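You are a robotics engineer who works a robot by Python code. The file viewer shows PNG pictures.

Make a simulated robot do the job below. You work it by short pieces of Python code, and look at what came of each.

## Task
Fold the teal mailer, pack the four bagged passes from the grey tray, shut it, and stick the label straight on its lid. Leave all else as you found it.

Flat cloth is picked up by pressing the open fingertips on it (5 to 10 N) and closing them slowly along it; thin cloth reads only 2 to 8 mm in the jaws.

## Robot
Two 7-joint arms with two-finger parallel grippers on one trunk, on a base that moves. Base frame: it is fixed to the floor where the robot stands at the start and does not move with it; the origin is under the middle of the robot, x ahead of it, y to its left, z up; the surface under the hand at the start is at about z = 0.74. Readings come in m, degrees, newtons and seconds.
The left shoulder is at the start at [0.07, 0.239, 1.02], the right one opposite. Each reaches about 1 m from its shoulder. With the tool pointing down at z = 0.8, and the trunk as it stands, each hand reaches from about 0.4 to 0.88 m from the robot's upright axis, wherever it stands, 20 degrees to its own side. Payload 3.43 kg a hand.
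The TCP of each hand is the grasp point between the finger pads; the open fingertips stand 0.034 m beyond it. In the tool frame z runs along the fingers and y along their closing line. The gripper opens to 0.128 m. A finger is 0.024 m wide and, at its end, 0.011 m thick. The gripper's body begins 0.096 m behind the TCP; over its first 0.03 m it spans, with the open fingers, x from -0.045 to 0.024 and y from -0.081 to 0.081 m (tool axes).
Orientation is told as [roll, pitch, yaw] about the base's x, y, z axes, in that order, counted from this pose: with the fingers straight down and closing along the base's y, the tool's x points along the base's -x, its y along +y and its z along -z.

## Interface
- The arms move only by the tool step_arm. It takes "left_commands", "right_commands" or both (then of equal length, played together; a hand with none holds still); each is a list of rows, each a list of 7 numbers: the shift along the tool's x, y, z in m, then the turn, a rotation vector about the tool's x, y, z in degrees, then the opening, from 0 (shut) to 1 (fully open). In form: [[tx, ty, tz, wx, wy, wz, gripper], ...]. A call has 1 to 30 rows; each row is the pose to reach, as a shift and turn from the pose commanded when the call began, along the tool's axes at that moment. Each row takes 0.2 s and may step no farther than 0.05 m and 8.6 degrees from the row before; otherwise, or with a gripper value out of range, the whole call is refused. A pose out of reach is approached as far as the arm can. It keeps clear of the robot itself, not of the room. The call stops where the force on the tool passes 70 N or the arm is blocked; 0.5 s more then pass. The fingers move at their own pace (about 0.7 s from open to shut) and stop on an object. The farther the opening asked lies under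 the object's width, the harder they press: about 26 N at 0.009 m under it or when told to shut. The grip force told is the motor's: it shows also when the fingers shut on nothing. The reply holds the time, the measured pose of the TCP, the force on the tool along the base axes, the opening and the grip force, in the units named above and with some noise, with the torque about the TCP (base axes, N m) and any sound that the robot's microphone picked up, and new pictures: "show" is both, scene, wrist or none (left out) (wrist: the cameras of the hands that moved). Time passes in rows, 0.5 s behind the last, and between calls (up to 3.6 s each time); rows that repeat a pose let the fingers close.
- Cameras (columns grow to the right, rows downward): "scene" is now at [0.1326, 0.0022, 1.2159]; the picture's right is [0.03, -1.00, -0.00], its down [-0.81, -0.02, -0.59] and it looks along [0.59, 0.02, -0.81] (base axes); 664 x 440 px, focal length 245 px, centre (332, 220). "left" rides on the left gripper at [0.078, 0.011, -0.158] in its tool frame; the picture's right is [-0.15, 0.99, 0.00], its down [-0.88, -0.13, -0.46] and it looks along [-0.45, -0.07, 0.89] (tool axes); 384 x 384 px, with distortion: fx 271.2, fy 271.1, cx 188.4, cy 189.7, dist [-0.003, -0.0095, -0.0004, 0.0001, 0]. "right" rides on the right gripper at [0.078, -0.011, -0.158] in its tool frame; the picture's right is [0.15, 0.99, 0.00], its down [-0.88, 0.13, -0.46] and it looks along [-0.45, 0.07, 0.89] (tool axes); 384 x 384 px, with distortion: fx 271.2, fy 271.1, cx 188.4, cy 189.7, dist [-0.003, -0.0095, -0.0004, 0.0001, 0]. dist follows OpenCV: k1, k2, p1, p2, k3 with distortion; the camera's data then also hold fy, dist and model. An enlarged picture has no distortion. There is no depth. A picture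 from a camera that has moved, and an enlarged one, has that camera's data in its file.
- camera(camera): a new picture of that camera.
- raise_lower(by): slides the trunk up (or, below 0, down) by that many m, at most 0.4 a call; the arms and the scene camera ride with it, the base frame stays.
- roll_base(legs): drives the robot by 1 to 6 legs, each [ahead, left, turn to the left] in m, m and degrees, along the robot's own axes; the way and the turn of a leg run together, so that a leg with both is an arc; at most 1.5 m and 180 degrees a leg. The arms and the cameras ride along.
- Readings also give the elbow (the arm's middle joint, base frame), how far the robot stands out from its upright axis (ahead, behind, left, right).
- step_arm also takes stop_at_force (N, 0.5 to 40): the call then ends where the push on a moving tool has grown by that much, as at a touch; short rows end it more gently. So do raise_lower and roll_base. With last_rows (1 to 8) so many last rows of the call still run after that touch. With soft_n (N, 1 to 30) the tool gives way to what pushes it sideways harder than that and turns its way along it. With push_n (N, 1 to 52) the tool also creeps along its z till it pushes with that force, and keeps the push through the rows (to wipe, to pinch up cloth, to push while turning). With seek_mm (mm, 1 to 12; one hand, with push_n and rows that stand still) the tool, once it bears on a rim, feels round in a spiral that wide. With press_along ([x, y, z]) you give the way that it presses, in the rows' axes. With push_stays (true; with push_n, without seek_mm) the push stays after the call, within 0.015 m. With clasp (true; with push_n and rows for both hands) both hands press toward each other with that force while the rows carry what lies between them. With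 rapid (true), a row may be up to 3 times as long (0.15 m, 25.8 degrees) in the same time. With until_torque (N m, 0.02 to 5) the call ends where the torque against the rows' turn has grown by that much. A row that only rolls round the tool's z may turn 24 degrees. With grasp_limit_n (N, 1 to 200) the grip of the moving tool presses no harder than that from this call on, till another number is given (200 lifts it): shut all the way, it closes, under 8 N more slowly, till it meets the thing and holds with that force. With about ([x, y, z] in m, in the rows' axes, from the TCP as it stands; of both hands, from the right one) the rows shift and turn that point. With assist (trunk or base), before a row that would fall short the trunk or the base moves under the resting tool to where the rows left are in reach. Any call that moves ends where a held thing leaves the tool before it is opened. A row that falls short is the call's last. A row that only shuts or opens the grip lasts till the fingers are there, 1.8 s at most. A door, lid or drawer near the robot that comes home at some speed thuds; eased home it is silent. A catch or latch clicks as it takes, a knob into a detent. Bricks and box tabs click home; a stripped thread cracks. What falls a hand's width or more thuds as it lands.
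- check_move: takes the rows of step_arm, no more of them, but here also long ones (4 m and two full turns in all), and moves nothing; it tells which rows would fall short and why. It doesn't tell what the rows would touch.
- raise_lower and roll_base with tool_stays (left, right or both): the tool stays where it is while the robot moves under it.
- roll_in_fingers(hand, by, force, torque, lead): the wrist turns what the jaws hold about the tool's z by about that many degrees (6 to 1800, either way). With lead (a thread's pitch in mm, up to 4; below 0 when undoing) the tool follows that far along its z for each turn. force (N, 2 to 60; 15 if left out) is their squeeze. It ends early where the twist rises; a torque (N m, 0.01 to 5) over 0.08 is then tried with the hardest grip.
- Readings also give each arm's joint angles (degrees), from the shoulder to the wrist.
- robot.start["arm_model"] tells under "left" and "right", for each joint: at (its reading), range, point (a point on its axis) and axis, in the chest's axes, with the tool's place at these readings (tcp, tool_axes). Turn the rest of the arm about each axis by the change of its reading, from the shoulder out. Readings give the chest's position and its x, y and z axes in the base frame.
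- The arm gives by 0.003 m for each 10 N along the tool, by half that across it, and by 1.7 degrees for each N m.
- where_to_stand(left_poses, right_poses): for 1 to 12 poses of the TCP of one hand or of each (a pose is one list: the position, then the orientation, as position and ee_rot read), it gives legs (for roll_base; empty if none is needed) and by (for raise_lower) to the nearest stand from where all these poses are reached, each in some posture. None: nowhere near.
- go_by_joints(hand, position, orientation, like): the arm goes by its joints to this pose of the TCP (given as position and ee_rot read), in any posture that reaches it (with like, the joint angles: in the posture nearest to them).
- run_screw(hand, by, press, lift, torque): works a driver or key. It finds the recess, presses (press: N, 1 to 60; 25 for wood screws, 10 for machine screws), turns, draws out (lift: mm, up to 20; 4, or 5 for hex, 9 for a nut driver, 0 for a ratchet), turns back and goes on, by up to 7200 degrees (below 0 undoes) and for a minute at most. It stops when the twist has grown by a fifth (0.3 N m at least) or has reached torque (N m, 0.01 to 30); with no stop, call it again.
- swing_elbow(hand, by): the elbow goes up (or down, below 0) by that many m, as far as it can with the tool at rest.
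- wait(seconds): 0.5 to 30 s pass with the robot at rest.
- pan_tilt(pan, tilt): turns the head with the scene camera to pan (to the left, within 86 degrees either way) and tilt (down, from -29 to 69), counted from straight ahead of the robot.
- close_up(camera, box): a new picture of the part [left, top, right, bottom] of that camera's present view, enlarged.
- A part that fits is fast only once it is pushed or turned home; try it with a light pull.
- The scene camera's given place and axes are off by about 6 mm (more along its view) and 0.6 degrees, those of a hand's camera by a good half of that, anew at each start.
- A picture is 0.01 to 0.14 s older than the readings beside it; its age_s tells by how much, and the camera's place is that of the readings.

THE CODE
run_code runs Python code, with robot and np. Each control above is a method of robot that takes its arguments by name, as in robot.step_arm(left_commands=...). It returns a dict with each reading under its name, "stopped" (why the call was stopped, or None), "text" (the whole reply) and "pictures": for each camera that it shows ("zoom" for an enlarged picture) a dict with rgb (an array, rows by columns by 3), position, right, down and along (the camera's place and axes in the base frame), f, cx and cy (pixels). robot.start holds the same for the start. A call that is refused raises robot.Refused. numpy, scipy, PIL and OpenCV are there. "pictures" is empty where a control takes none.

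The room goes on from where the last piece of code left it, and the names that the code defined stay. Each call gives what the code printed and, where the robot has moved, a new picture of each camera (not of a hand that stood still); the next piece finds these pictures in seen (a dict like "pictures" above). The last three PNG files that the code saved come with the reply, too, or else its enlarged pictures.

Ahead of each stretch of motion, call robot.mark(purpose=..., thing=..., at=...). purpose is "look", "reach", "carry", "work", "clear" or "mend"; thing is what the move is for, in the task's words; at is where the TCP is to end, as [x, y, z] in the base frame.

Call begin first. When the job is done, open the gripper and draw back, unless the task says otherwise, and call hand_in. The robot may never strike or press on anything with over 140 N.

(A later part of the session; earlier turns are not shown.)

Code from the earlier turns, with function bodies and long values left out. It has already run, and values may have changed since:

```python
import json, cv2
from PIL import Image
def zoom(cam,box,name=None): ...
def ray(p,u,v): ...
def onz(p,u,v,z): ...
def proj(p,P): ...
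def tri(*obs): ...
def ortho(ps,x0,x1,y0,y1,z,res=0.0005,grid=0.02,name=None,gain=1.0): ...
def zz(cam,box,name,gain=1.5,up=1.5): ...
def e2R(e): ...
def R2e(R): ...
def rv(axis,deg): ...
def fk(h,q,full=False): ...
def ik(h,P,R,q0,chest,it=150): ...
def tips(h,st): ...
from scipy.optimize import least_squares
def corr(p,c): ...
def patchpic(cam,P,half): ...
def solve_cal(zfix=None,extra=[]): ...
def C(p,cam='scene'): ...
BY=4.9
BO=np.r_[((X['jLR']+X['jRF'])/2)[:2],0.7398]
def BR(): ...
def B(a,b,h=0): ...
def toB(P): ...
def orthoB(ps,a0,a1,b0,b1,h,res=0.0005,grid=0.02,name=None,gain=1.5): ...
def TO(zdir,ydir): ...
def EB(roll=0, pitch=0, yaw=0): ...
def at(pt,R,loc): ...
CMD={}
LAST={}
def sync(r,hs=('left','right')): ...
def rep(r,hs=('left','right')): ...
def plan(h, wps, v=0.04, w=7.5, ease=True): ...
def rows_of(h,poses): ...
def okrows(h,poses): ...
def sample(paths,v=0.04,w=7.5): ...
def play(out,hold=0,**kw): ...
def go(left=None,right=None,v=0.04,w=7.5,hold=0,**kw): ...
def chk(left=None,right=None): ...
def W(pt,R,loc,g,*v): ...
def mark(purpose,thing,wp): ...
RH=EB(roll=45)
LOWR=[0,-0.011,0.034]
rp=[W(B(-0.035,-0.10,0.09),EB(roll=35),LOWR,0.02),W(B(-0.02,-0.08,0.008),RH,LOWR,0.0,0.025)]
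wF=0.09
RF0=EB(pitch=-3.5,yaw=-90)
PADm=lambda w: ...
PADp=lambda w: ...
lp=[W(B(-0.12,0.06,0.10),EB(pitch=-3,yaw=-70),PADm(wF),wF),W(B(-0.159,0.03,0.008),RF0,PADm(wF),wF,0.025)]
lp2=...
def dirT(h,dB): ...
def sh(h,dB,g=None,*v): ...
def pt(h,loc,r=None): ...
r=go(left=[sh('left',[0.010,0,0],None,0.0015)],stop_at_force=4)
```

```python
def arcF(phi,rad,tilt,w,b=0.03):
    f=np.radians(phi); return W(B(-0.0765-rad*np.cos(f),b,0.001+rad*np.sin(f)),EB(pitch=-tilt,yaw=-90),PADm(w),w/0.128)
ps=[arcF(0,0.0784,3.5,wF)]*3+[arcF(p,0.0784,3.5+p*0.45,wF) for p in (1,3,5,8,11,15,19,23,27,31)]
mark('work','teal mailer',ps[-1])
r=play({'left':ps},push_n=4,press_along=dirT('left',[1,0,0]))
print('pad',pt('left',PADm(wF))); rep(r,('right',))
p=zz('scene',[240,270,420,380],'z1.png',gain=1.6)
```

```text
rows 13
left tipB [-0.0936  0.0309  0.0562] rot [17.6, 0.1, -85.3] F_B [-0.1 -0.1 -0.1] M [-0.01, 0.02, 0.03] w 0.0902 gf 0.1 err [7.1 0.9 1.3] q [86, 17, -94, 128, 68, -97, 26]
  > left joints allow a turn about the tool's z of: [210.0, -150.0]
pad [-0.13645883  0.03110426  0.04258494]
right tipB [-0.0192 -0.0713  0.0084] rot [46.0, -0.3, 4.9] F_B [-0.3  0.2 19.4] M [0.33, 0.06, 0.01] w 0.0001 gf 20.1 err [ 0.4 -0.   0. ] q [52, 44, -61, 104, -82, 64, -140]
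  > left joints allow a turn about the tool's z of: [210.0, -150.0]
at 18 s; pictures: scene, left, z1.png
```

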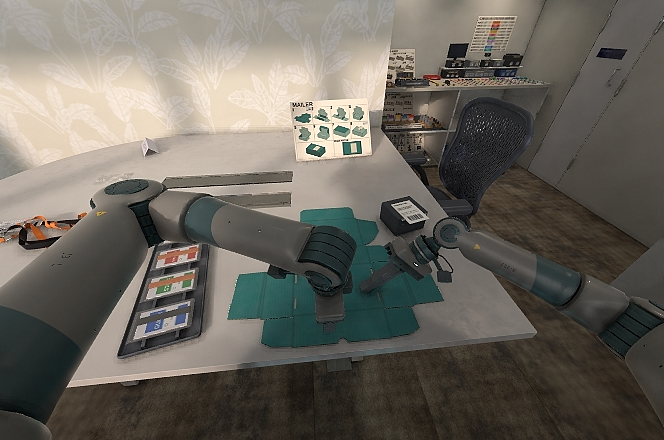

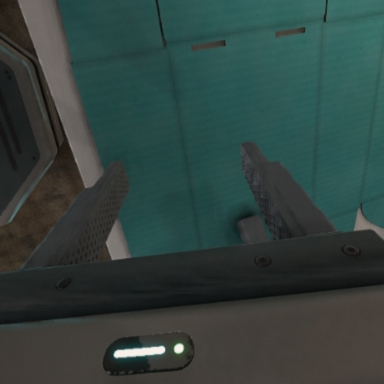

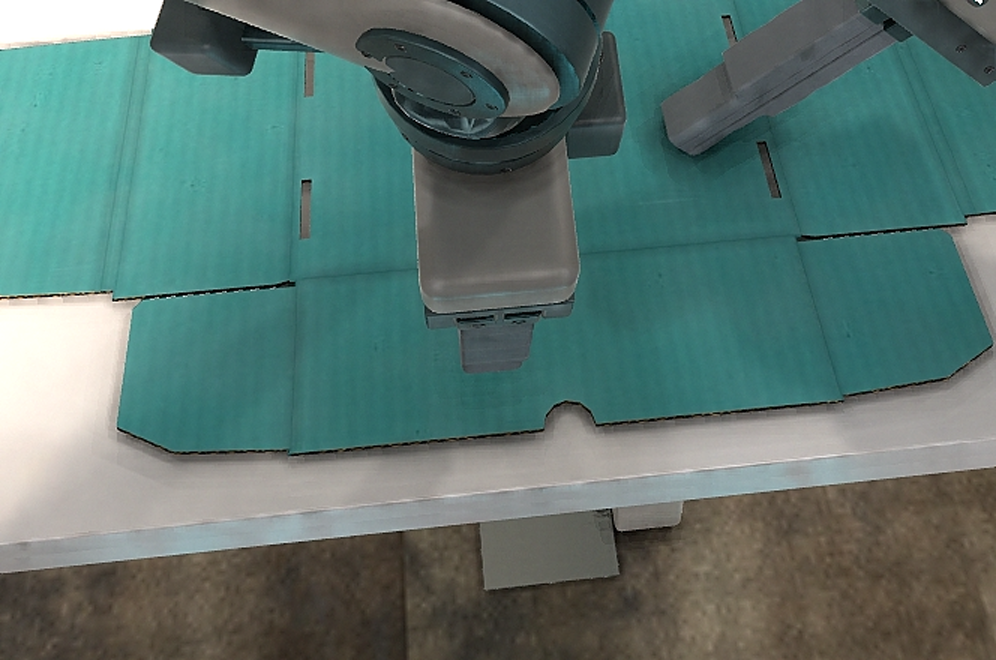

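```python
pc=C(p)
o=orthoB(pc,-0.19,-0.04,-0.2,0.2,0,res=0.0003,name='o1.png')
pl=C(zoom('left',[30,0,260,260]),'left')
o=orthoB(pl,-0.19,-0.04,-0.2,0.2,0,res=0.0003,name='o2.png',gain=2.2)
print(r['text'])
```

```text
clock: 18.4
left_position: [0.3849, 0.0136, 0.8284]
left_ee_rot: [17.6, 0.1, -85.3]
left_wrist_force: [-0.1, -0.1, -0.1]
left_moment: [-0.01, 0.02, 0.03]
left_grip_width: 0.0902
left_gripper_force: 0.1
left_joint angles: [85.6, 16.7, -93.7, 128.5, 67.8, -96.9, 26.0]
left_elbow: [0.4077, 0.329, 1.0651]
right_position: [0.4799, -0.1054, 0.7718]
right_ee_rot: [46.0, -0.3, 4.9]
right_wrist_force: [-0.3, 0.2, 19.4]
right_still pressing with: 20
right_moment: [0.33, 0.06, 0.01]
right_grip_width: 0.0001
right_gripper_force: 20.1
right_joint angles: [52.4, 44.1, -61.0, 103.8, -81.9, 64.0, -139.7]
right_elbow: [0.2566, -0.5162, 0.9155]
left joints allow a turn about the tool's z of: [210.0, -150.0]
trunk travel left (down, up): [-0.579, 0.361]
robot x, y, heading: [-0.0826, 0.0001, 0.3]
stands out: [0.634, 0.299, 0.401, 0.603]
chest position: [-0.0785, 0.0006, 1.0986]
chest axes: [[1.0, 0.0, -0.0023], [0.0, 1.0, 0.0007], [0.0023, -0.0007, 1.0]]
head pan, tilt: [-0.1, 38.0]
at 18 s; pictures: o1.png, o2.png
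```

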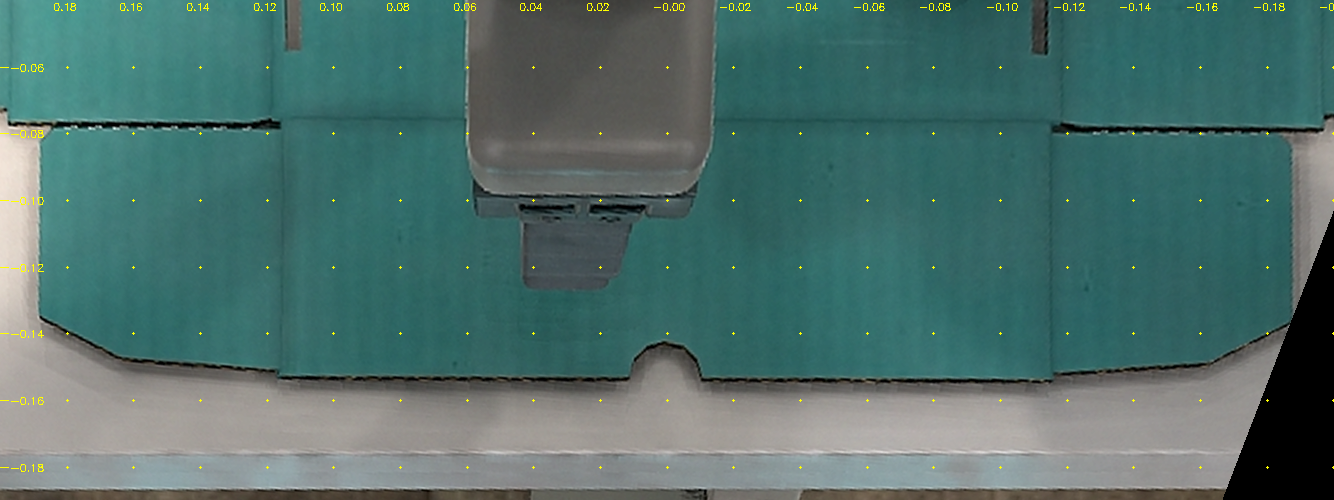

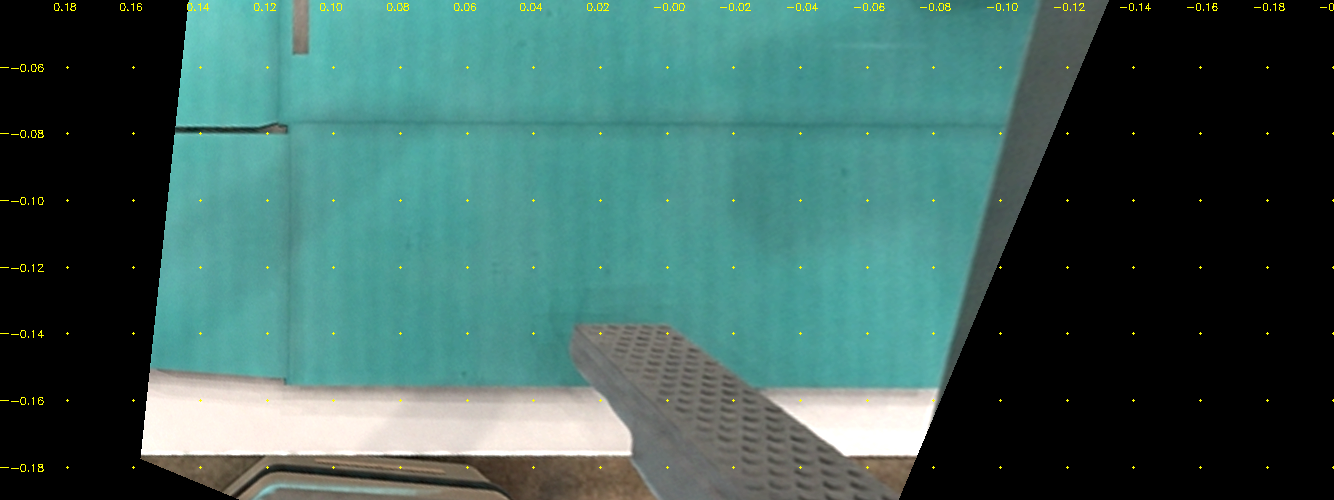

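```python
wF=0.128; bF=-0.03
RF0=EB(pitch=-2,yaw=-90)
lp=[W(B(-0.157,0.0,0.025),EB(pitch=-8,yaw=-90),PADm(0.11),0.11),W(B(-0.159,bF,0.003),RF0,PADm(wF),wF,0.015)]
chk(lp+[W(B(-0.13,bF,0.05),EB(pitch=-20,yaw=-90),PADm(0.08),0.08),W(B(-0.04,bF,0.05),EB(pitch=-30,yaw=-90),PADm(0.05),0.05)])
mark('mend','teal mailer',lp[-1])
r=go(right=[sh('right',[0,0,0])],hold=2,push_n=32,push_stays=True,press_along=dirT('right',[0,0,-1]))
r=go(left=lp); print('pad',pt('left',PADm(wF)))
```

```text
every row is in reach
rows 3
right tipB [-0.0192 -0.0701  0.0083] rot [46.3, -0.4, 5.0] F_B [-0.8 -0.8 30.4] M [0.47, 0.12, -0.02] w 0.0001 gf 19.8 err [ 0.4  1.1 -0.2] q [52, 44, -61, 104, -82, 64, -140]
  > right joints allow a turn about the tool's z of: [360.0, -30.0]
rows 5
left tipB [-0.0938 -0.0296  0.0041] rot [2.1, -0.2, -84.8] F_B [ 0.3 -0.  -0.6] M [-0.01, 0.02, 0.0] w 0.128 gf 0.2 err [ 1.2  0.5 -1.1] q [80, 11, -92, 110, 77, -90, 14]
  > left joints allow a turn about the tool's z of: [180.0, -160.0]
pad [-0.15778048 -0.02991524  0.00177786]
at 22 s; pictures: scene, left
```

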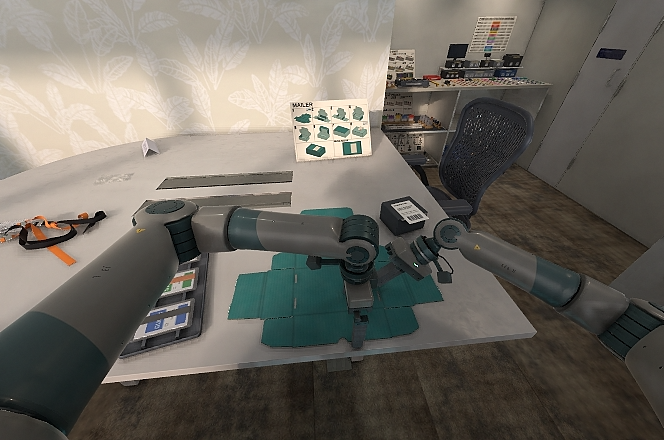

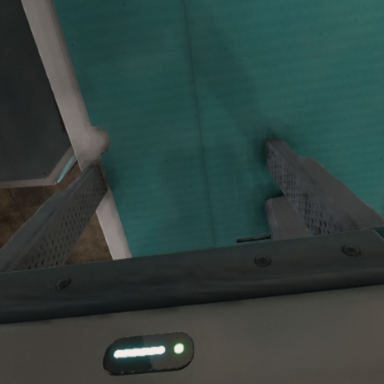

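```python
mark('work','teal mailer',sh('left',[0.005,0,-0.003]))
r=go(left=[sh('left',[0,0,-0.003],None,0.003),sh('left',[0.0055,0,-0.003],None,0.002)],hold=2); print('pad',pt('left',PADm(wF))); rep(r,('right',))
p=zz('left',[55,120,151,216],'z1.png',gain=2.5,up=2)
```

```text
rows 6
left tipB [-0.0924 -0.0288  0.0028] rot [1.3, -0.1, -85.0] F_B [-7.8  1.1  2.7] M [0.01, 0.31, -0.02] w 0.128 gf 0.1 err [-2.5  1.3  0.6] q [79, 11, -92, 109, 78, -90, 13]
  > left joints allow a turn about the tool's z of: [180.0, -170.0]
pad [-0.15641253 -0.02888933  0.00135682]
right tipB [-0.0193 -0.0701  0.0083] rot [46.6, -0.5, 5.1] F_B [-0.5  0.4 31.6] M [0.56, 0.15, 0.07] w 0.0001 gf 20.5 err [-0.  -0.1 -0.1] q [52, 44, -61, 103, -82, 64, -141]
  > left joints allow a turn about the tool's z of: [180.0, -170.0]
at 23 s; pictures: scene, left, z1.png
```

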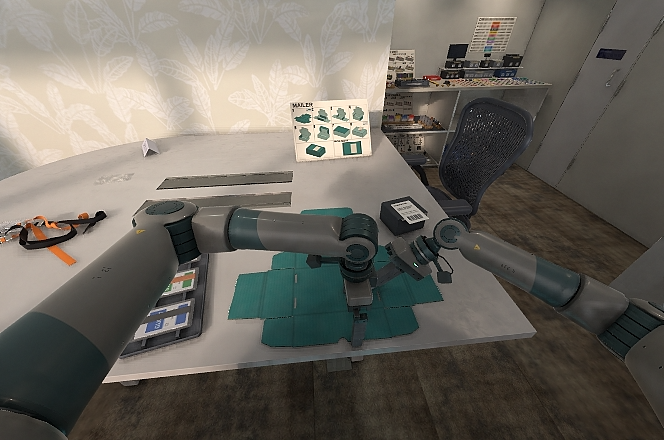

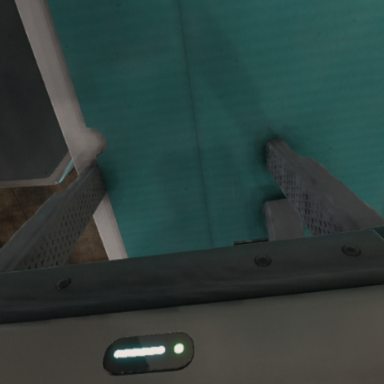

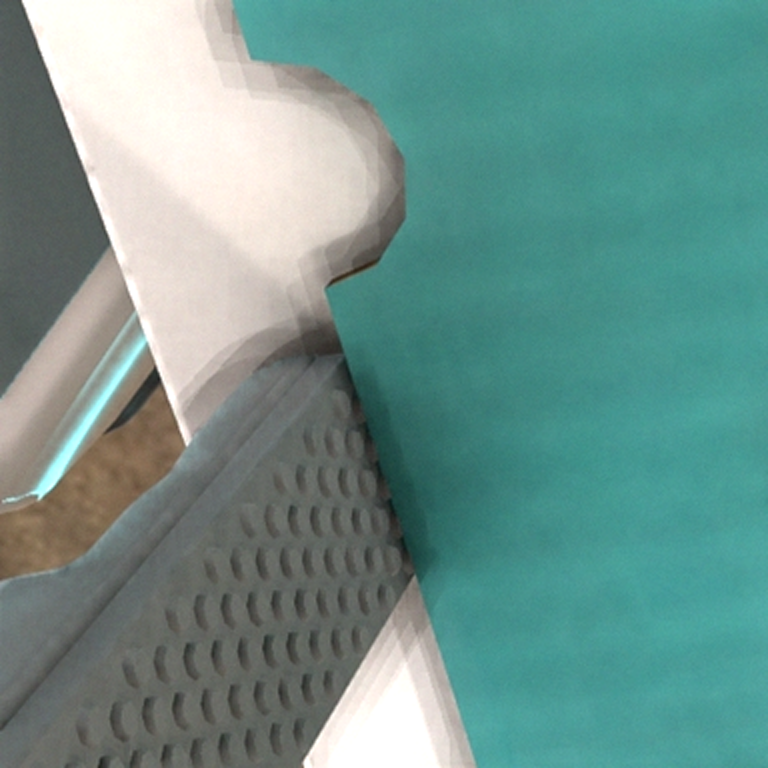

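```python
def arcF(phi,rad,tilt,w,b=bF):
    f=np.radians(phi); return W(B(-0.0765-rad*np.cos(f),b,0.001+rad*np.sin(f)),EB(pitch=-tilt,yaw=-90),PADm(w),w/0.128)
ps=[arcF(p,0.0765,2+p*0.7,wF) for p in (1.5,3.5,6)]
mark('work','teal mailer',ps[-1])
r=play({'left':ps},hold=2); print('pad',pt('left',PADm(wF))); rep(r,('right',))
p=zz('left',[55,120,151,216],'z1.png',gain=2.5,up=2)
p=zz('scene',[250,300,430,380],'z2.png',gain=1.6)
```

```text
rows 5
left tipB [-0.0917 -0.0296  0.0141] rot [5.3, -0.1, -84.9] F_B [-9.3 -2.6 -1.5] M [-0.06, 0.25, 0.13] w 0.128 gf 0.4 err [-2.3  0.4 -1.7] q [81, 11, -92, 112, 75, -91, 16]
  > left joints allow a turn about the tool's z of: [190.0, -160.0]
pad [-0.15546532 -0.02985771  0.0082337 ]
right tipB [-0.0193 -0.0701  0.0083] rot [46.6, -0.4, 5.1] F_B [-0.7 -0.5 32.3] M [0.56, 0.12, 0.05] w 0.0001 gf 20.4 err [-0.  -0.1 -0.1] q [52, 44, -61, 103, -81, 64, -141]
  > left joints allow a turn about the tool's z of: [190.0, -160.0]
at 24 s; pictures: scene, left, z1.png, z2.png
```

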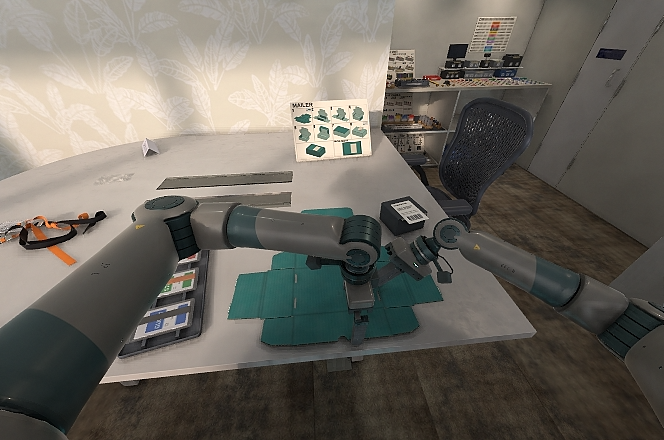

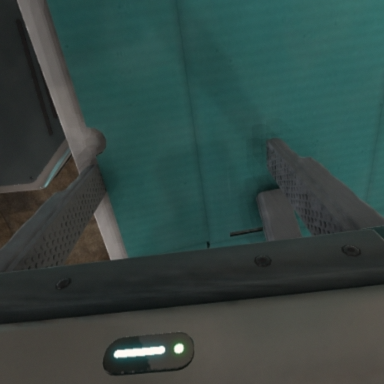

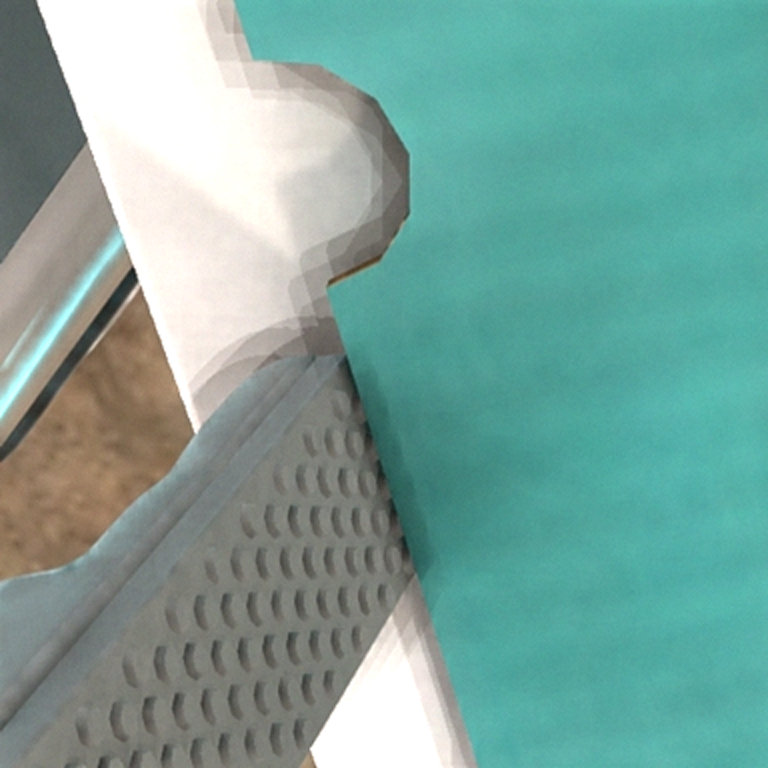

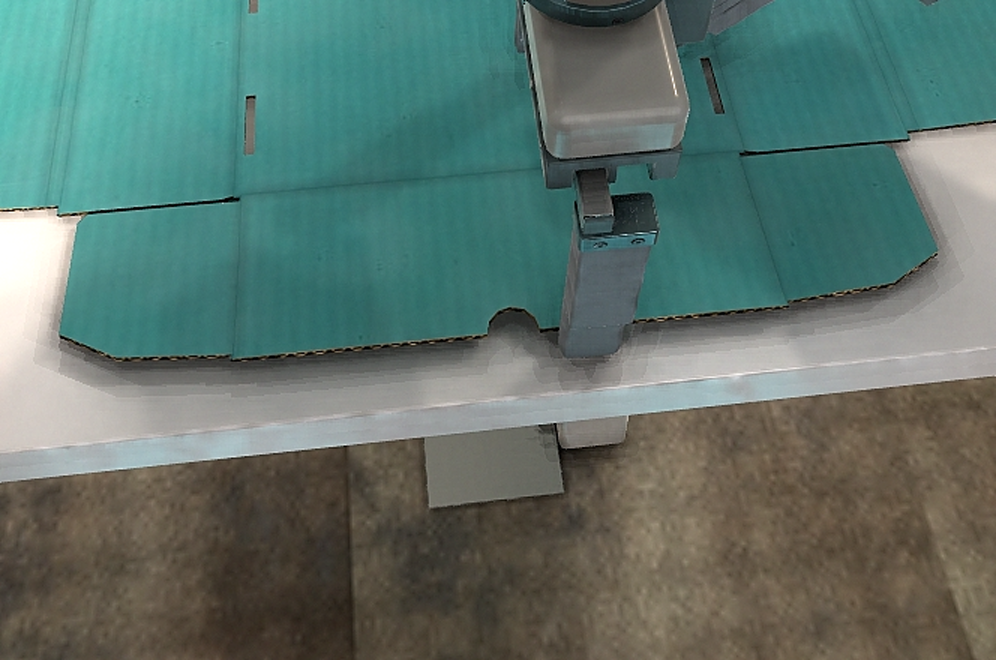

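```python
def fr(phi):
    F=np.array(LAST['left_wrist_force'])@BR(); f=np.radians(phi)
    print('radial',round(-F[0]*np.cos(f)+F[2]*np.sin(f),2),'tangential',round(-(F[0]*np.sin(f)+F[2]*np.cos(f)),2))
ps=[arcF(p,0.0763,2+p*0.45+1.5,wF) for p in (9,13,18,24,30,36,42,48)]
mark('work','teal mailer',ps[-1])
r=play({'left':ps},hold=2); print('pad',pt('left',PADm(wF))); fr(48); rep(r,('right',))
p=zz('left',[55,120,151,216],'z1.png',gain=2.5,up=2)
p=zz('scene',[250,270,430,380],'z2.png',gain=1.6)
```

```text
rows 10
left tipB [-0.0716 -0.0305  0.0831] rot [24.5, 0.0, -85.3] F_B [-6.2  0.7  0.2] M [0.0, 0.29, -0.06] w 0.128 gf 0.1 err [-1.7 -0.5 -1.6] q [88, 8, -93, 122, 65, -99, 27]
  > left joints allow a turn about the tool's z of: [210.0, -150.0]
pad [-0.12985999 -0.03030822  0.05652095]
radial 4.27 tangential 4.44
right tipB [-0.0192 -0.0701  0.0083] rot [46.6, -0.4, 5.1] F_B [-1.  -1.2 32.3] M [0.55, 0.17, 0.04] w 0.0001 gf 20.0 err [ 0.1 -0.1 -0.1] q [52, 44, -61, 103, -81, 64, -141]
  > left joints allow a turn about the tool's z of: [210.0, -150.0]
at 26 s; pictures: scene, left, z1.png, z2.png
```

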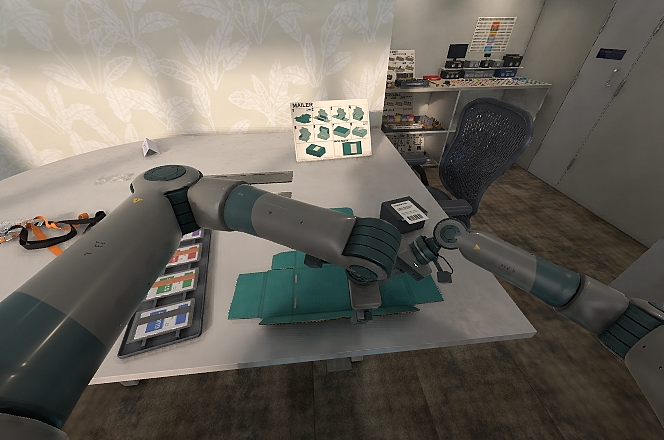

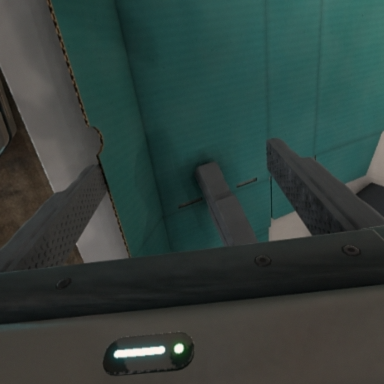

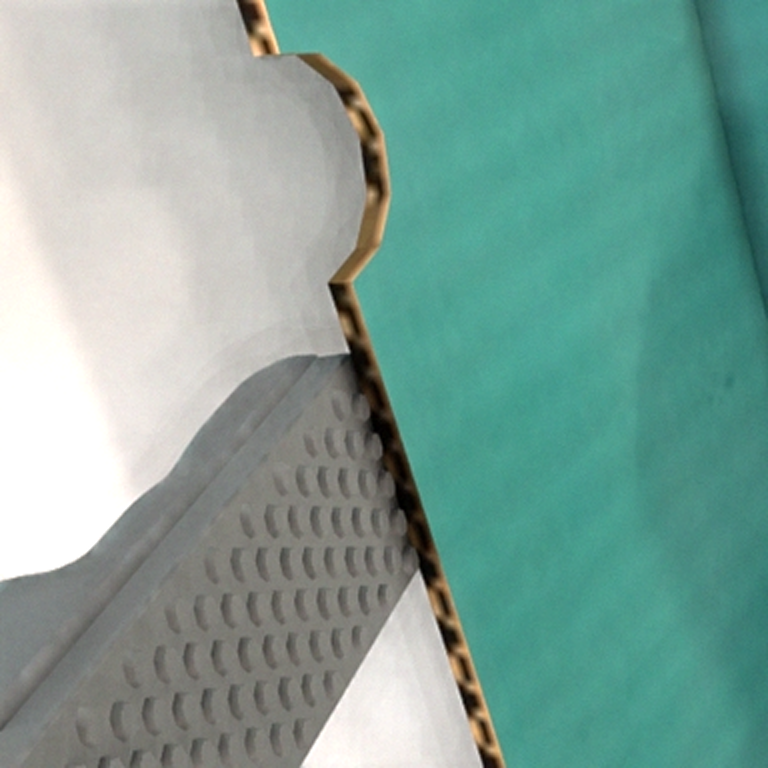

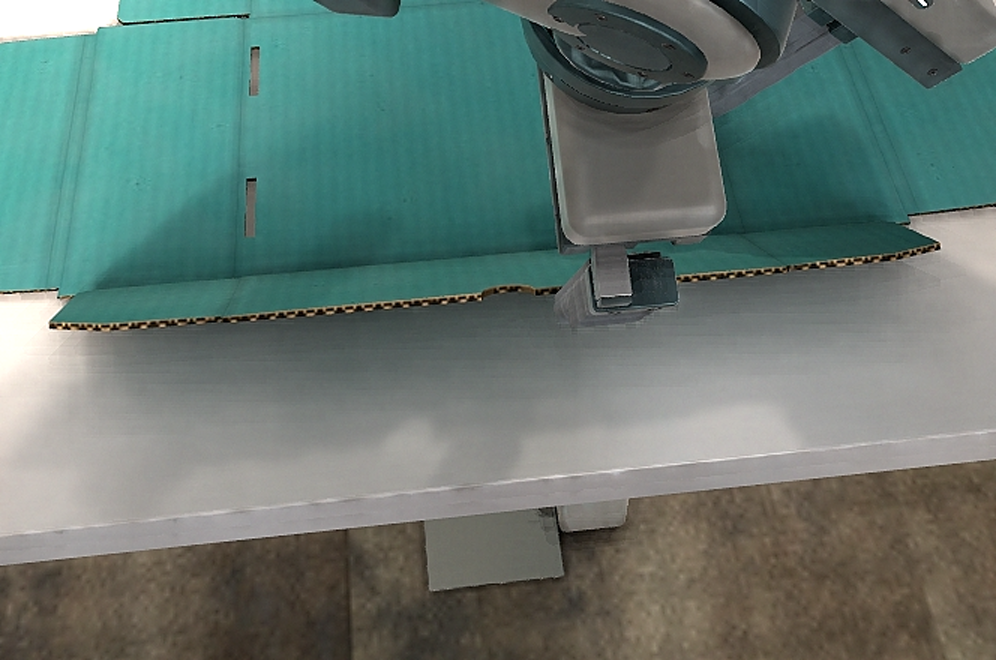

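```python
def arcF2(phi,rad,tilt,w,b=bF,off=0.002):
    f=np.radians(phi); return W(B(-0.0765-rad*np.cos(f)-off*np.sin(f),b,0.0025+rad*np.sin(f)-off*np.cos(f)),EB(pitch=-tilt,yaw=-90),PADm(w),w)
lp=[arcF2(52,0.071,27,wF)+(0.008,)]+[arcF2(p,rd,t,wF)+(0.012,) for p,rd,t in((62,0.064,28),(76,0.062,28),(90,0.062,26),(102,0.062,24),(114,0.062,22))]
mark('work','teal mailer',lp[-1])
r=go(left=lp,hold=2); print('pad',pt('left',PADm(wF))); fr(114)
r=go(left=[arcF2(p,0.062,22,wF)+(0.012,) for p in(100,86)],hold=2); print('pad',pt('left',PADm(wF))); fr(86); rep(r,('right',))
p=zz('scene',[240,260,430,370],'z2.png',gain=1.6)
```

```text
rows 9
left tipB [ 0.006  -0.0287  0.0839] rot [21.6, -0.2, -85.1] F_B [-2.9  0.  -0.3] M [-0.02, 0.18, -0.02] w 0.128 gf 0.1 err [0.  1.4 0. ] q [89, 12, -93, 110, 67, -92, 13]
  > left joints allow a turn about the tool's z of: [190.0, -170.0]
pad [-0.05346518 -0.02881716  0.06032796]
radial -1.46 tangential 2.53
rows 5
left tipB [-0.0214 -0.0275  0.0869] rot [21.9, -0.2, -85.2] F_B [-2.  -0.2  0.7] M [-0.03, 0.13, -0.01] w 0.128 gf 0.0 err [ 2.1  2.6 -1.3] q [89, 11, -93, 114, 67, -94, 18]
  > left joints allow a turn about the tool's z of: [200.0, -160.0]
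pad [-0.08076901 -0.02747498  0.06298269]
radial 0.84 tangential 1.97
right tipB [-0.0192 -0.0701  0.0083] rot [46.6, -0.4, 5.1] F_B [-0.8  0.4 32.7] M [0.54, 0.16, 0.02] w 0.0001 gf 20.0 err [ 0.1 -0.1 -0.1] q [52, 44, -61, 103, -82, 64, -141]
  > left joints allow a turn about the tool's z of: [200.0, -160.0]
at 29 s; pictures: scene, left, z2.png
```

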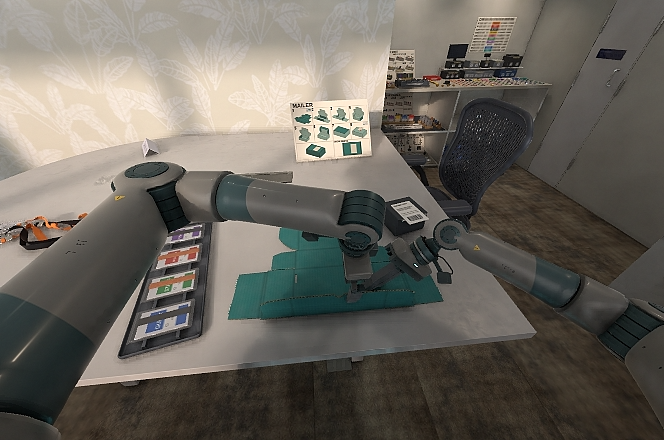

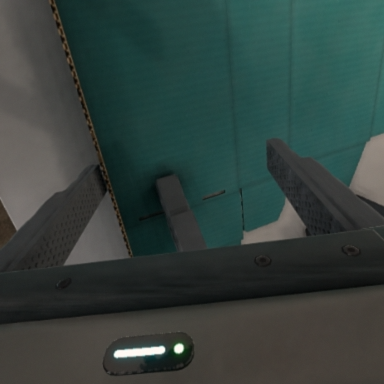

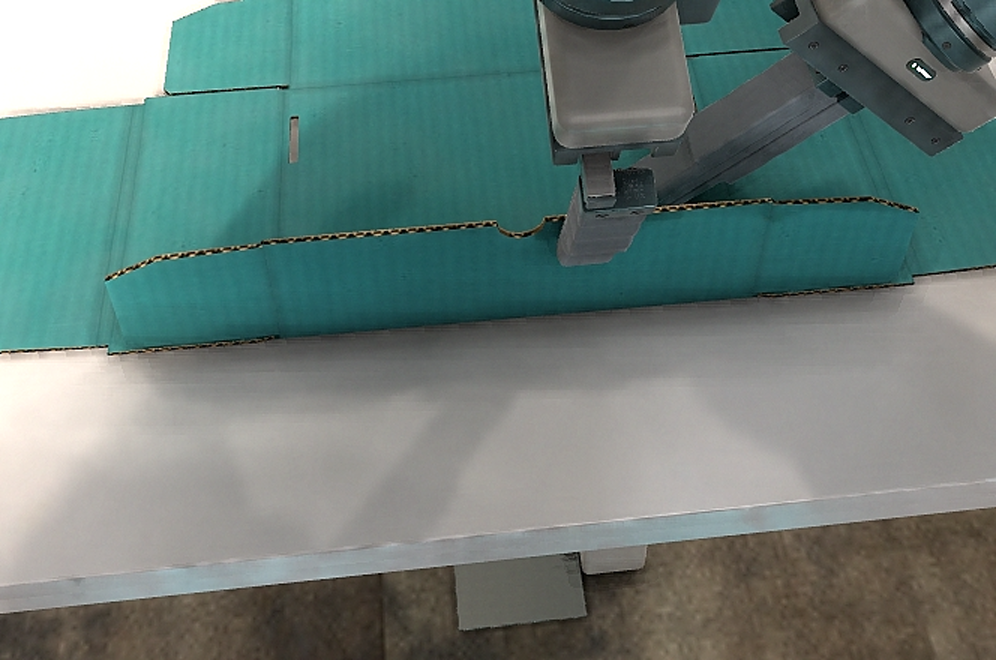

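```python
mark('work','teal mailer',arcF2(55,0.062,30,wF))
r=go(left=[arcF2(p,0.062,t,wF)+(0.012,) for p,t in((70,26),(55,32))],hold=3); print('pad',pt('left',PADm(wF))); fr(55)
p=zz('scene',[240,260,430,370],'z2.png',gain=1.6)
p=zz('left',[30,100,158,228],'z1.png',gain=2.5,up=2)
```

```text
rows 7
left tipB [-0.058  -0.0302  0.0867] rot [32.1, 0.1, -85.0] F_B [ 0.3 -0.8  0.4] M [0.02, -0.02, 0.0] w 0.128 gf 0.1 err [ 1.4 -0.3  0.6] q [91, 6, -99, 124, 59, -100, 32]
  > left joints allow a turn about the tool's z of: [230.0, -150.0]
pad [-0.11222037 -0.03023941  0.05268844]
radial 0.14 tangential -0.5
at 31 s; pictures: scene, left, z2.png, z1.png
```

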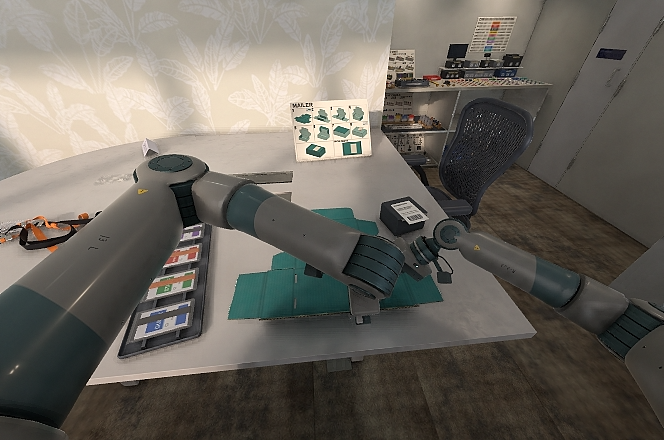

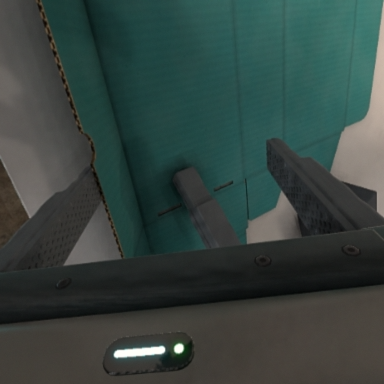

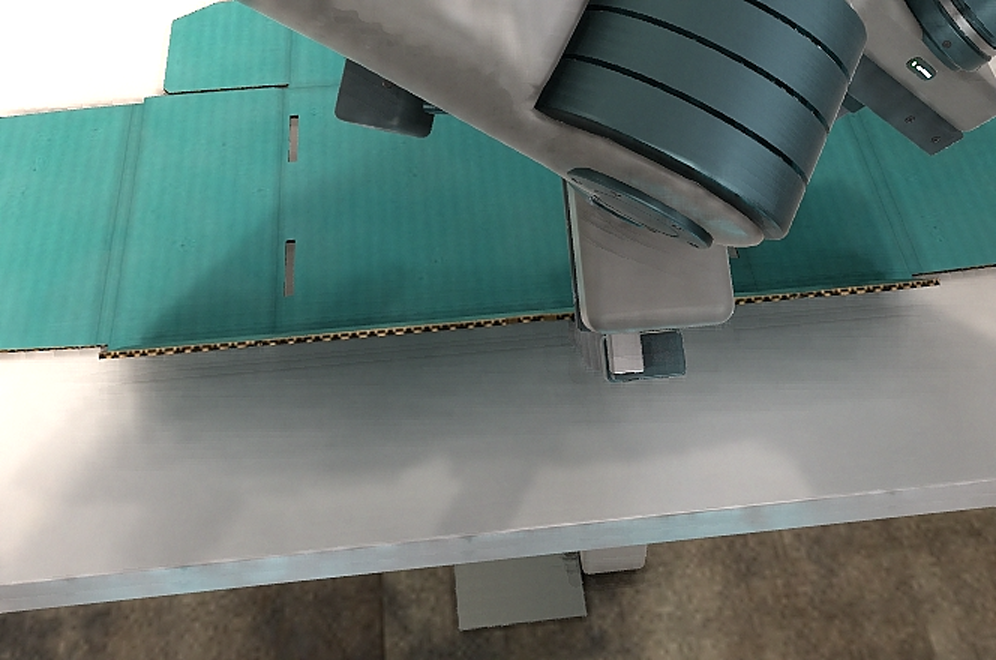

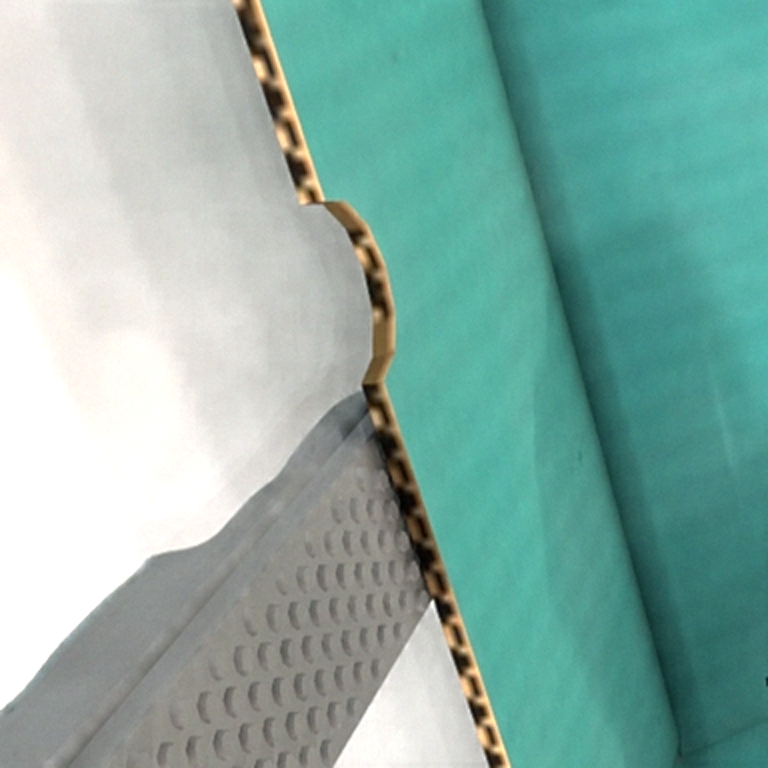

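```python
def hold_at(h,a,b,R,loc,N=30,via=None,lift=0.012,wps=None):
    if wps is None:
        p0=pt(h,loc); wps=[W(B(p0[0]+(a-p0[0])*0.1,p0[1]+(b-p0[1])*0.1,lift),R,loc,None,0.015),W(B(a-(a-p0[0])*0.1,b-(b-p0[1])*0.1,lift),R,loc,None,0.03)]
    wps=wps+[W(B(a,b,0.002),R,loc,None,0.012)]
    mark('reach','teal mailer',wps[-1]); r=go(**{h:wps})
    mark('work','teal mailer',wps[-1])
    return go(**{h:[sh(h,[0,0,0])]},hold=3,push_n=N,push_stays=True,press_along=dirT(h,[0,0,-1]))
r=hold_at('right',0.016,-0.08,RH,LOWR); print('low',pt('right',LOWR))
lp=[arcF2(p,0.062,t,wF)+(0.016,) for p,t in((70,28),(90,24),(110,20),(130,14),(148,8))]
chk(lp)
mark('work','teal mailer',lp[-1])
r=go(left=lp,hold=3); print('pad',pt('left',PADm(wF))); fr(148)
p=zz('scene',[240,260,430,370],'z1.png',gain=1.6)
r=go(left=[arcF2(p,0.062,t,wF)+(0.016,) for p,t in((125,14),(100,20),(80,24))],hold=2); print('pad',pt('left',PADm(wF))); fr(80); rep(r,('right',))
p=zz('scene',[240,260,430,370],'z2.png',gain=1.6)
```

```text
rows 3
right tipB [ 0.0119 -0.0725  0.0082] rot [45.0, 0.6, 5.5] F_B [-14.2   0.7  30.8] M [0.49, 0.44, 0.15] w 0.0001 gf 19.9 err [-3.6 -0.3 -1.6] q [55, 40, -61, 96, -80, 67, -143]
  > right joints allow a turn about the tool's z of: [320.0, -30.0]
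rows 4
right tipB [ 0.012  -0.0726  0.0081] rot [45.2, 0.7, 5.5] F_B [-15.6  -0.5  31.1] M [0.48, 0.42, 0.18] w 0.0001 gf 20.6 err [-3.4 -0.4 -1.7] q [55, 40, -61, 96, -80, 68, -143]
  > right joints allow a turn about the tool's z of: [320.0, -30.0]
low [ 0.01201955 -0.0803315   0.00033953]
every row is in reach
rows 11
left tipB [ 0.0396 -0.0307  0.0475] rot [7.4, -0.1, -84.8] F_B [-3.2  0.3  3.4] M [0.01, 0.32, 0.01] w 0.128 gf 0.5 err [ 1.5 -0.7  1.6] q [86, 11, -92, 92, 79, -87, -3]
  > left joints allow a turn about the tool's z of: [170.0, -180.0]
pad [-0.0238867  -0.03107455  0.03924033]
radial -0.9 tangential 4.57
rows 8
left tipB [-0.0292 -0.0318  0.088 ] rot [24.0, -0.4, -84.7] F_B [0.1 0.1 1. ] M [0.01, -0.01, 0.02] w 0.128 gf 0.1 err [ 1.5 -1.7 -1.2] q [90, 10, -95, 116, 66, -94, 22]
  > left joints allow a turn about the tool's z of: [200.0, -160.0]
pad [-0.08770699 -0.03242001  0.0620097 ]
radial 0.97 tangential -0.28
right tipB [ 0.0128 -0.0723  0.0081] rot [45.3, 0.4, 5.4] F_B [-9.3  1.2 29.5] M [0.52, 0.33, 0.17] w 0.0001 gf 20.3 err [ 0.6  0.2 -0.1] q [54, 40, -61, 96, -80, 67, -144]
  > left joints allow a turn about the tool's z of: [200.0, -160.0]
at 37 s; pictures: scene, right, left, z1.png, z2.png
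```

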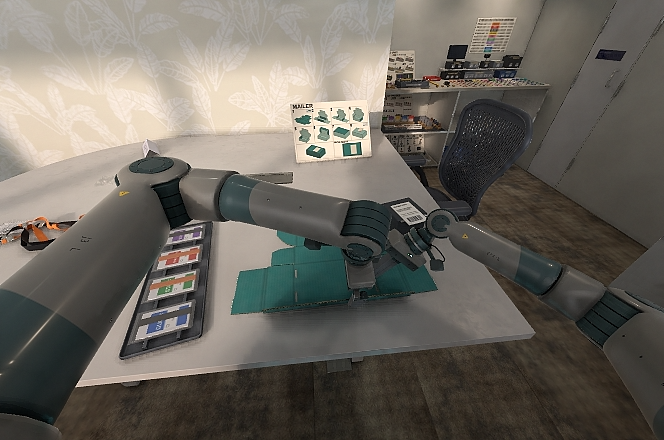

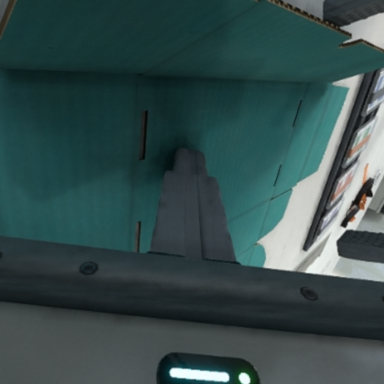

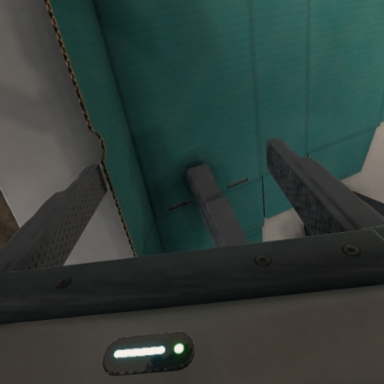

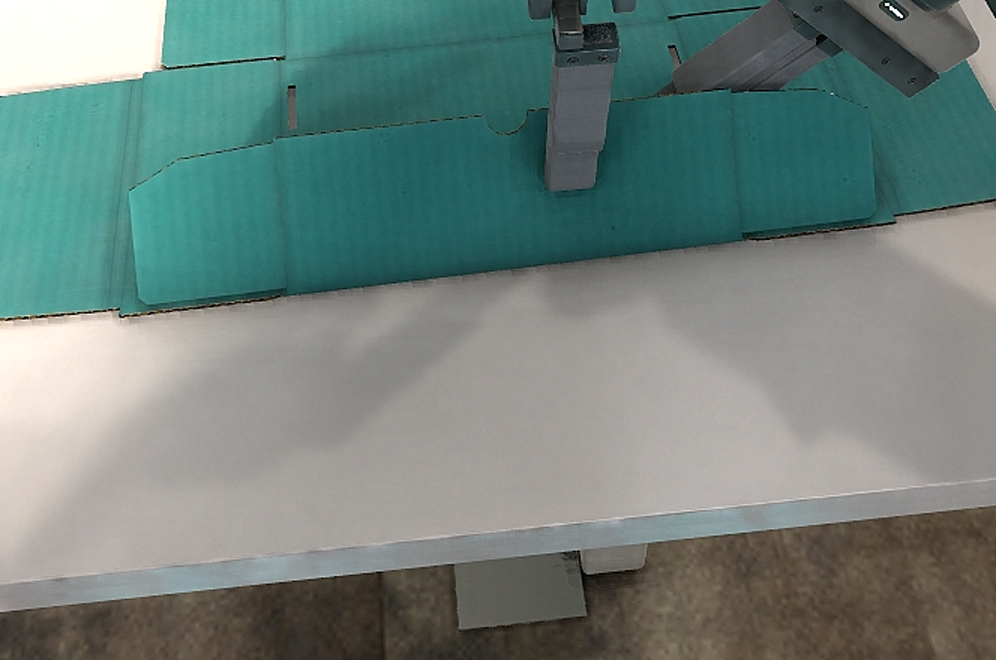

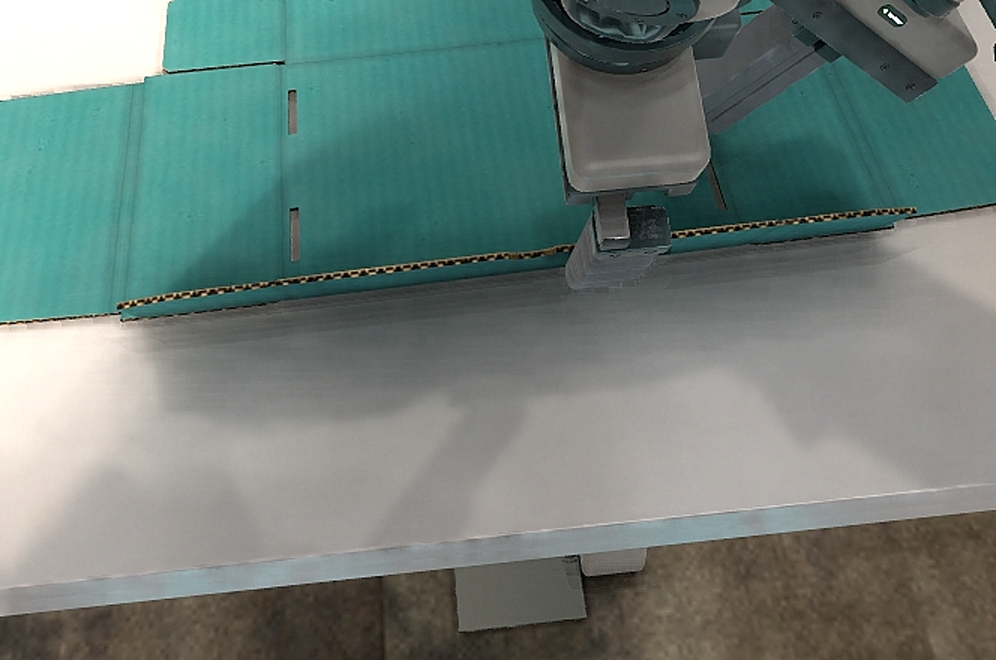

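```python
ANG=dict(F=0,K=0,FL=0,FR=0,KL=0,KR=0,L=0,T=0,WL=0,WR=0,SL=0,SR=0,PL=0,PR=0,IL=0,IR=0)
HH=0.001  # hinge level over BO
def hinge(pt_,ax,deg):
    M=np.eye(4);R=rv(ax,deg);M[:3,:3]=R;M[:3,3]=np.array(pt_)-R@np.array(pt_);return M
def model(A=None):
    A={**ANG,**(A or {})}; T={};G={}
    T['base']=np.eye(4); G['base']=[(-.0765,-.1185),(-.0765,.1185),(.0765,.1185),(.0765,-.1185)]
    T['F']=hinge([-.0765,0,HH],[0,1,0],A['F']); G['F']=[(-.0765,-.1155),(-.155,-.1155),(-.155,-.011),(-.144,0),(-.155,.011),(-.155,.1155),(-.0765,.1155)]
    T['K']=hinge([.0765,0,HH],[0,-1,0],A['K']); G['K']=[(.0765,-.1155),(.155,-.1155),(.155,.1155),(.0765,.1155)]
    T['L']=T['K']@hinge([.155,0,HH],[0,-1,0],A['L']); G['L']=[(.155,-.107),(.304,-.107),(.304,.107),(.155,.107)]
    T['T']=T['L']@hinge([.304,0,HH],[0,-1,0],A['T']); G['T']=[(.304,-.102),(.358,-.102),(.371,-.096),(.376,-.083),(.376,.083),(.371,.096),(.358,.102),(.304,.102)]
    for n,s in(('L',1),('R',-1)):
        ear=[(.080,.1155),(.080,.183),(.084,.187),(.137,.187),(.150,.162),(.153,.1155)]
        T['F'+n]=T['F']@hinge([0,s*.1155,HH],[s,0,0],A['F'+n]); G['F'+n]=[(-a,s*b) for a,b in ear]
        T['K'+n]=T['K']@hinge([0,s*.1155,HH],[s,0,0],A['K'+n]); G['K'+n]=[(a,s*b) for a,b in ear]
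        T['W'+n]=T['L']@hinge([0,s*.107,HH],[s,0,0],A['W'+n]); G['W'+n]=[(a,s*b) for a,b in[(.158,.107),(.161,.122),(.172,.139),(.193,.158),(.220,.176),(.273,.176),(.297,.107)]]
        T['S'+n]=hinge([0,s*.1185,HH],[s,0,0],A['S'+n]); G['S'+n]=[(a,s*b) for a,b in[(-.078,.1185),(-.078,.197),(.078,.197),(.078,.1185)]]
        T['P'+n]=T['S'+n]@hinge([0,s*.197,HH],[s,0,0],A['P'+n]); G['P'+n]=[(a,s*b) for a,b in[(-.074,.197),(-.074,.2035),(.074,.2035),(.074,.197)]]
        T['I'+n]=T['P'+n]@hinge([0,s*.2035,HH],[s,0,0],A['I'+n]); G['I'+n]=[(a,s*b) for a,b in[(-.074,.2035),(-.071,.2795),(-.055,.2795),(-.054,.2825),(-.027,.2825),(-.025,.2795),(.025,.2795),(.027,.2825),(.054,.2825),(.055,.2795),(.071,.2795),(.074,.2035)]]
        for i,sa in enumerate((1,-1)):
            T['slot%s%d'%(n,i)]=np.eye(4); G['slot%s%d'%(n,i)]=[(sa*a,s*b) for a,b in[(.0247,.1095),(.0565,.1095),(.0565,.1143),(.0247,.1143)]]
    return T,G
def MP(name,a,b,A=None,h=None,T=None):
    T=T or model(A)[0]; return B(*(T[name]@np.array([a,b,HH if h is None else h,1]))[:3])
def view(cam,box,name,A=None,gain=1.6,up=1.5,over=True,p=None):
    p=p or C(zoom(cam,box),cam); im=np.clip(p['rgb'].astype(float)*gain,0,255).astype(np.uint8)
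    im=cv2.resize(im,None,fx=up,fy=up,interpolation=cv2.INTER_CUBIC)
    q=dict(p); q.update(f=p['f']*up,cx=p['cx']*up,cy=p['cy']*up,rgb=im.copy()); 
    if 'fy' in q: q['fy']=p['fy']*up
    if over:
        T,G=model(A); ov=im.copy()
        for n,g in G.items():
            P=np.array([MP(n,a,b,T=T) for a,b in g])
            if ((P-q['position'])@q['along']).min()<0.02: continue
            cv2.polylines(ov,[np.round((proj(q,P)-0.5)*8).astype(np.int32)],True,(255,60,60),1,cv2.LINE_AA,3)
        im=cv2.addWeighted(im,0.35,ov,0.65,0)
    Image.fromarray(im).save(name); return q
def fit(obs,free=(),pose=True,A=None):
    # obs: (pic,panel,a,b,u,v)
    global BO,BY
    BO0,BY0=BO.copy(),BY; A0={**ANG,**(A or {})}
    def res(x):
        global BO,BY
        if pose: BO=BO0+np.r_[x[:2],0]; BY=BY0+x[2]*300
        T=model({**A0,**{k:A0[k]+x[3+i]*300 for i,k in enumerate(free)}})[0]
        return np.r_[np.concatenate([proj(p,MP(n,a,b,T=T))-[u,v] for p,n,a,b,u,v in obs]),x*1.0]
    s=least_squares(res,np.zeros(3+len(free)),x_scale=0.01); e=res(s.x)
    for i,k in enumerate(free): ANG[k]=A0[k]+s.x[3+i]*300
    print('BO',BO.round(4),'BY',round(BY,2),{k:round(ANG[k],1) for k in free},'res',e[:2*len(obs)].round(1))
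pw=dict(C(p)); pw.update(f=p['f']*1.5,cx=p['cx']*1.5,cy=p['cy']*1.5)
ANG['F']=65
fit([(pw,'base',.0406,.112,292,111),(pw,'base',-.0406,.112,295,235),(pw,'base',.0799,.1158,284,62),(pw,'SL',.078,.197,146,77),(pw,'SL',-.078,.197,121,320),(pw,'SR',-.078,-.197,893,225),(pw,'FL',-.137,.187,119,304),(pw,'FR',-.137,-.187,914,209)],free=['F'])
q=view('scene',[215,185,475,345],'z1.png')
```

```text
BO [ 0.5181 -0.0057  0.7398] BY 6.9 {'F': np.float64(62.7)} res [ 0.1  0.5 -0.5 -0.9  0.6 -1.9 -1.3  0.2  0.2  0.1  1.   0.5 -2.2  0.7
  2.2 -1.3]
at 37 s; pictures: z1.png
```

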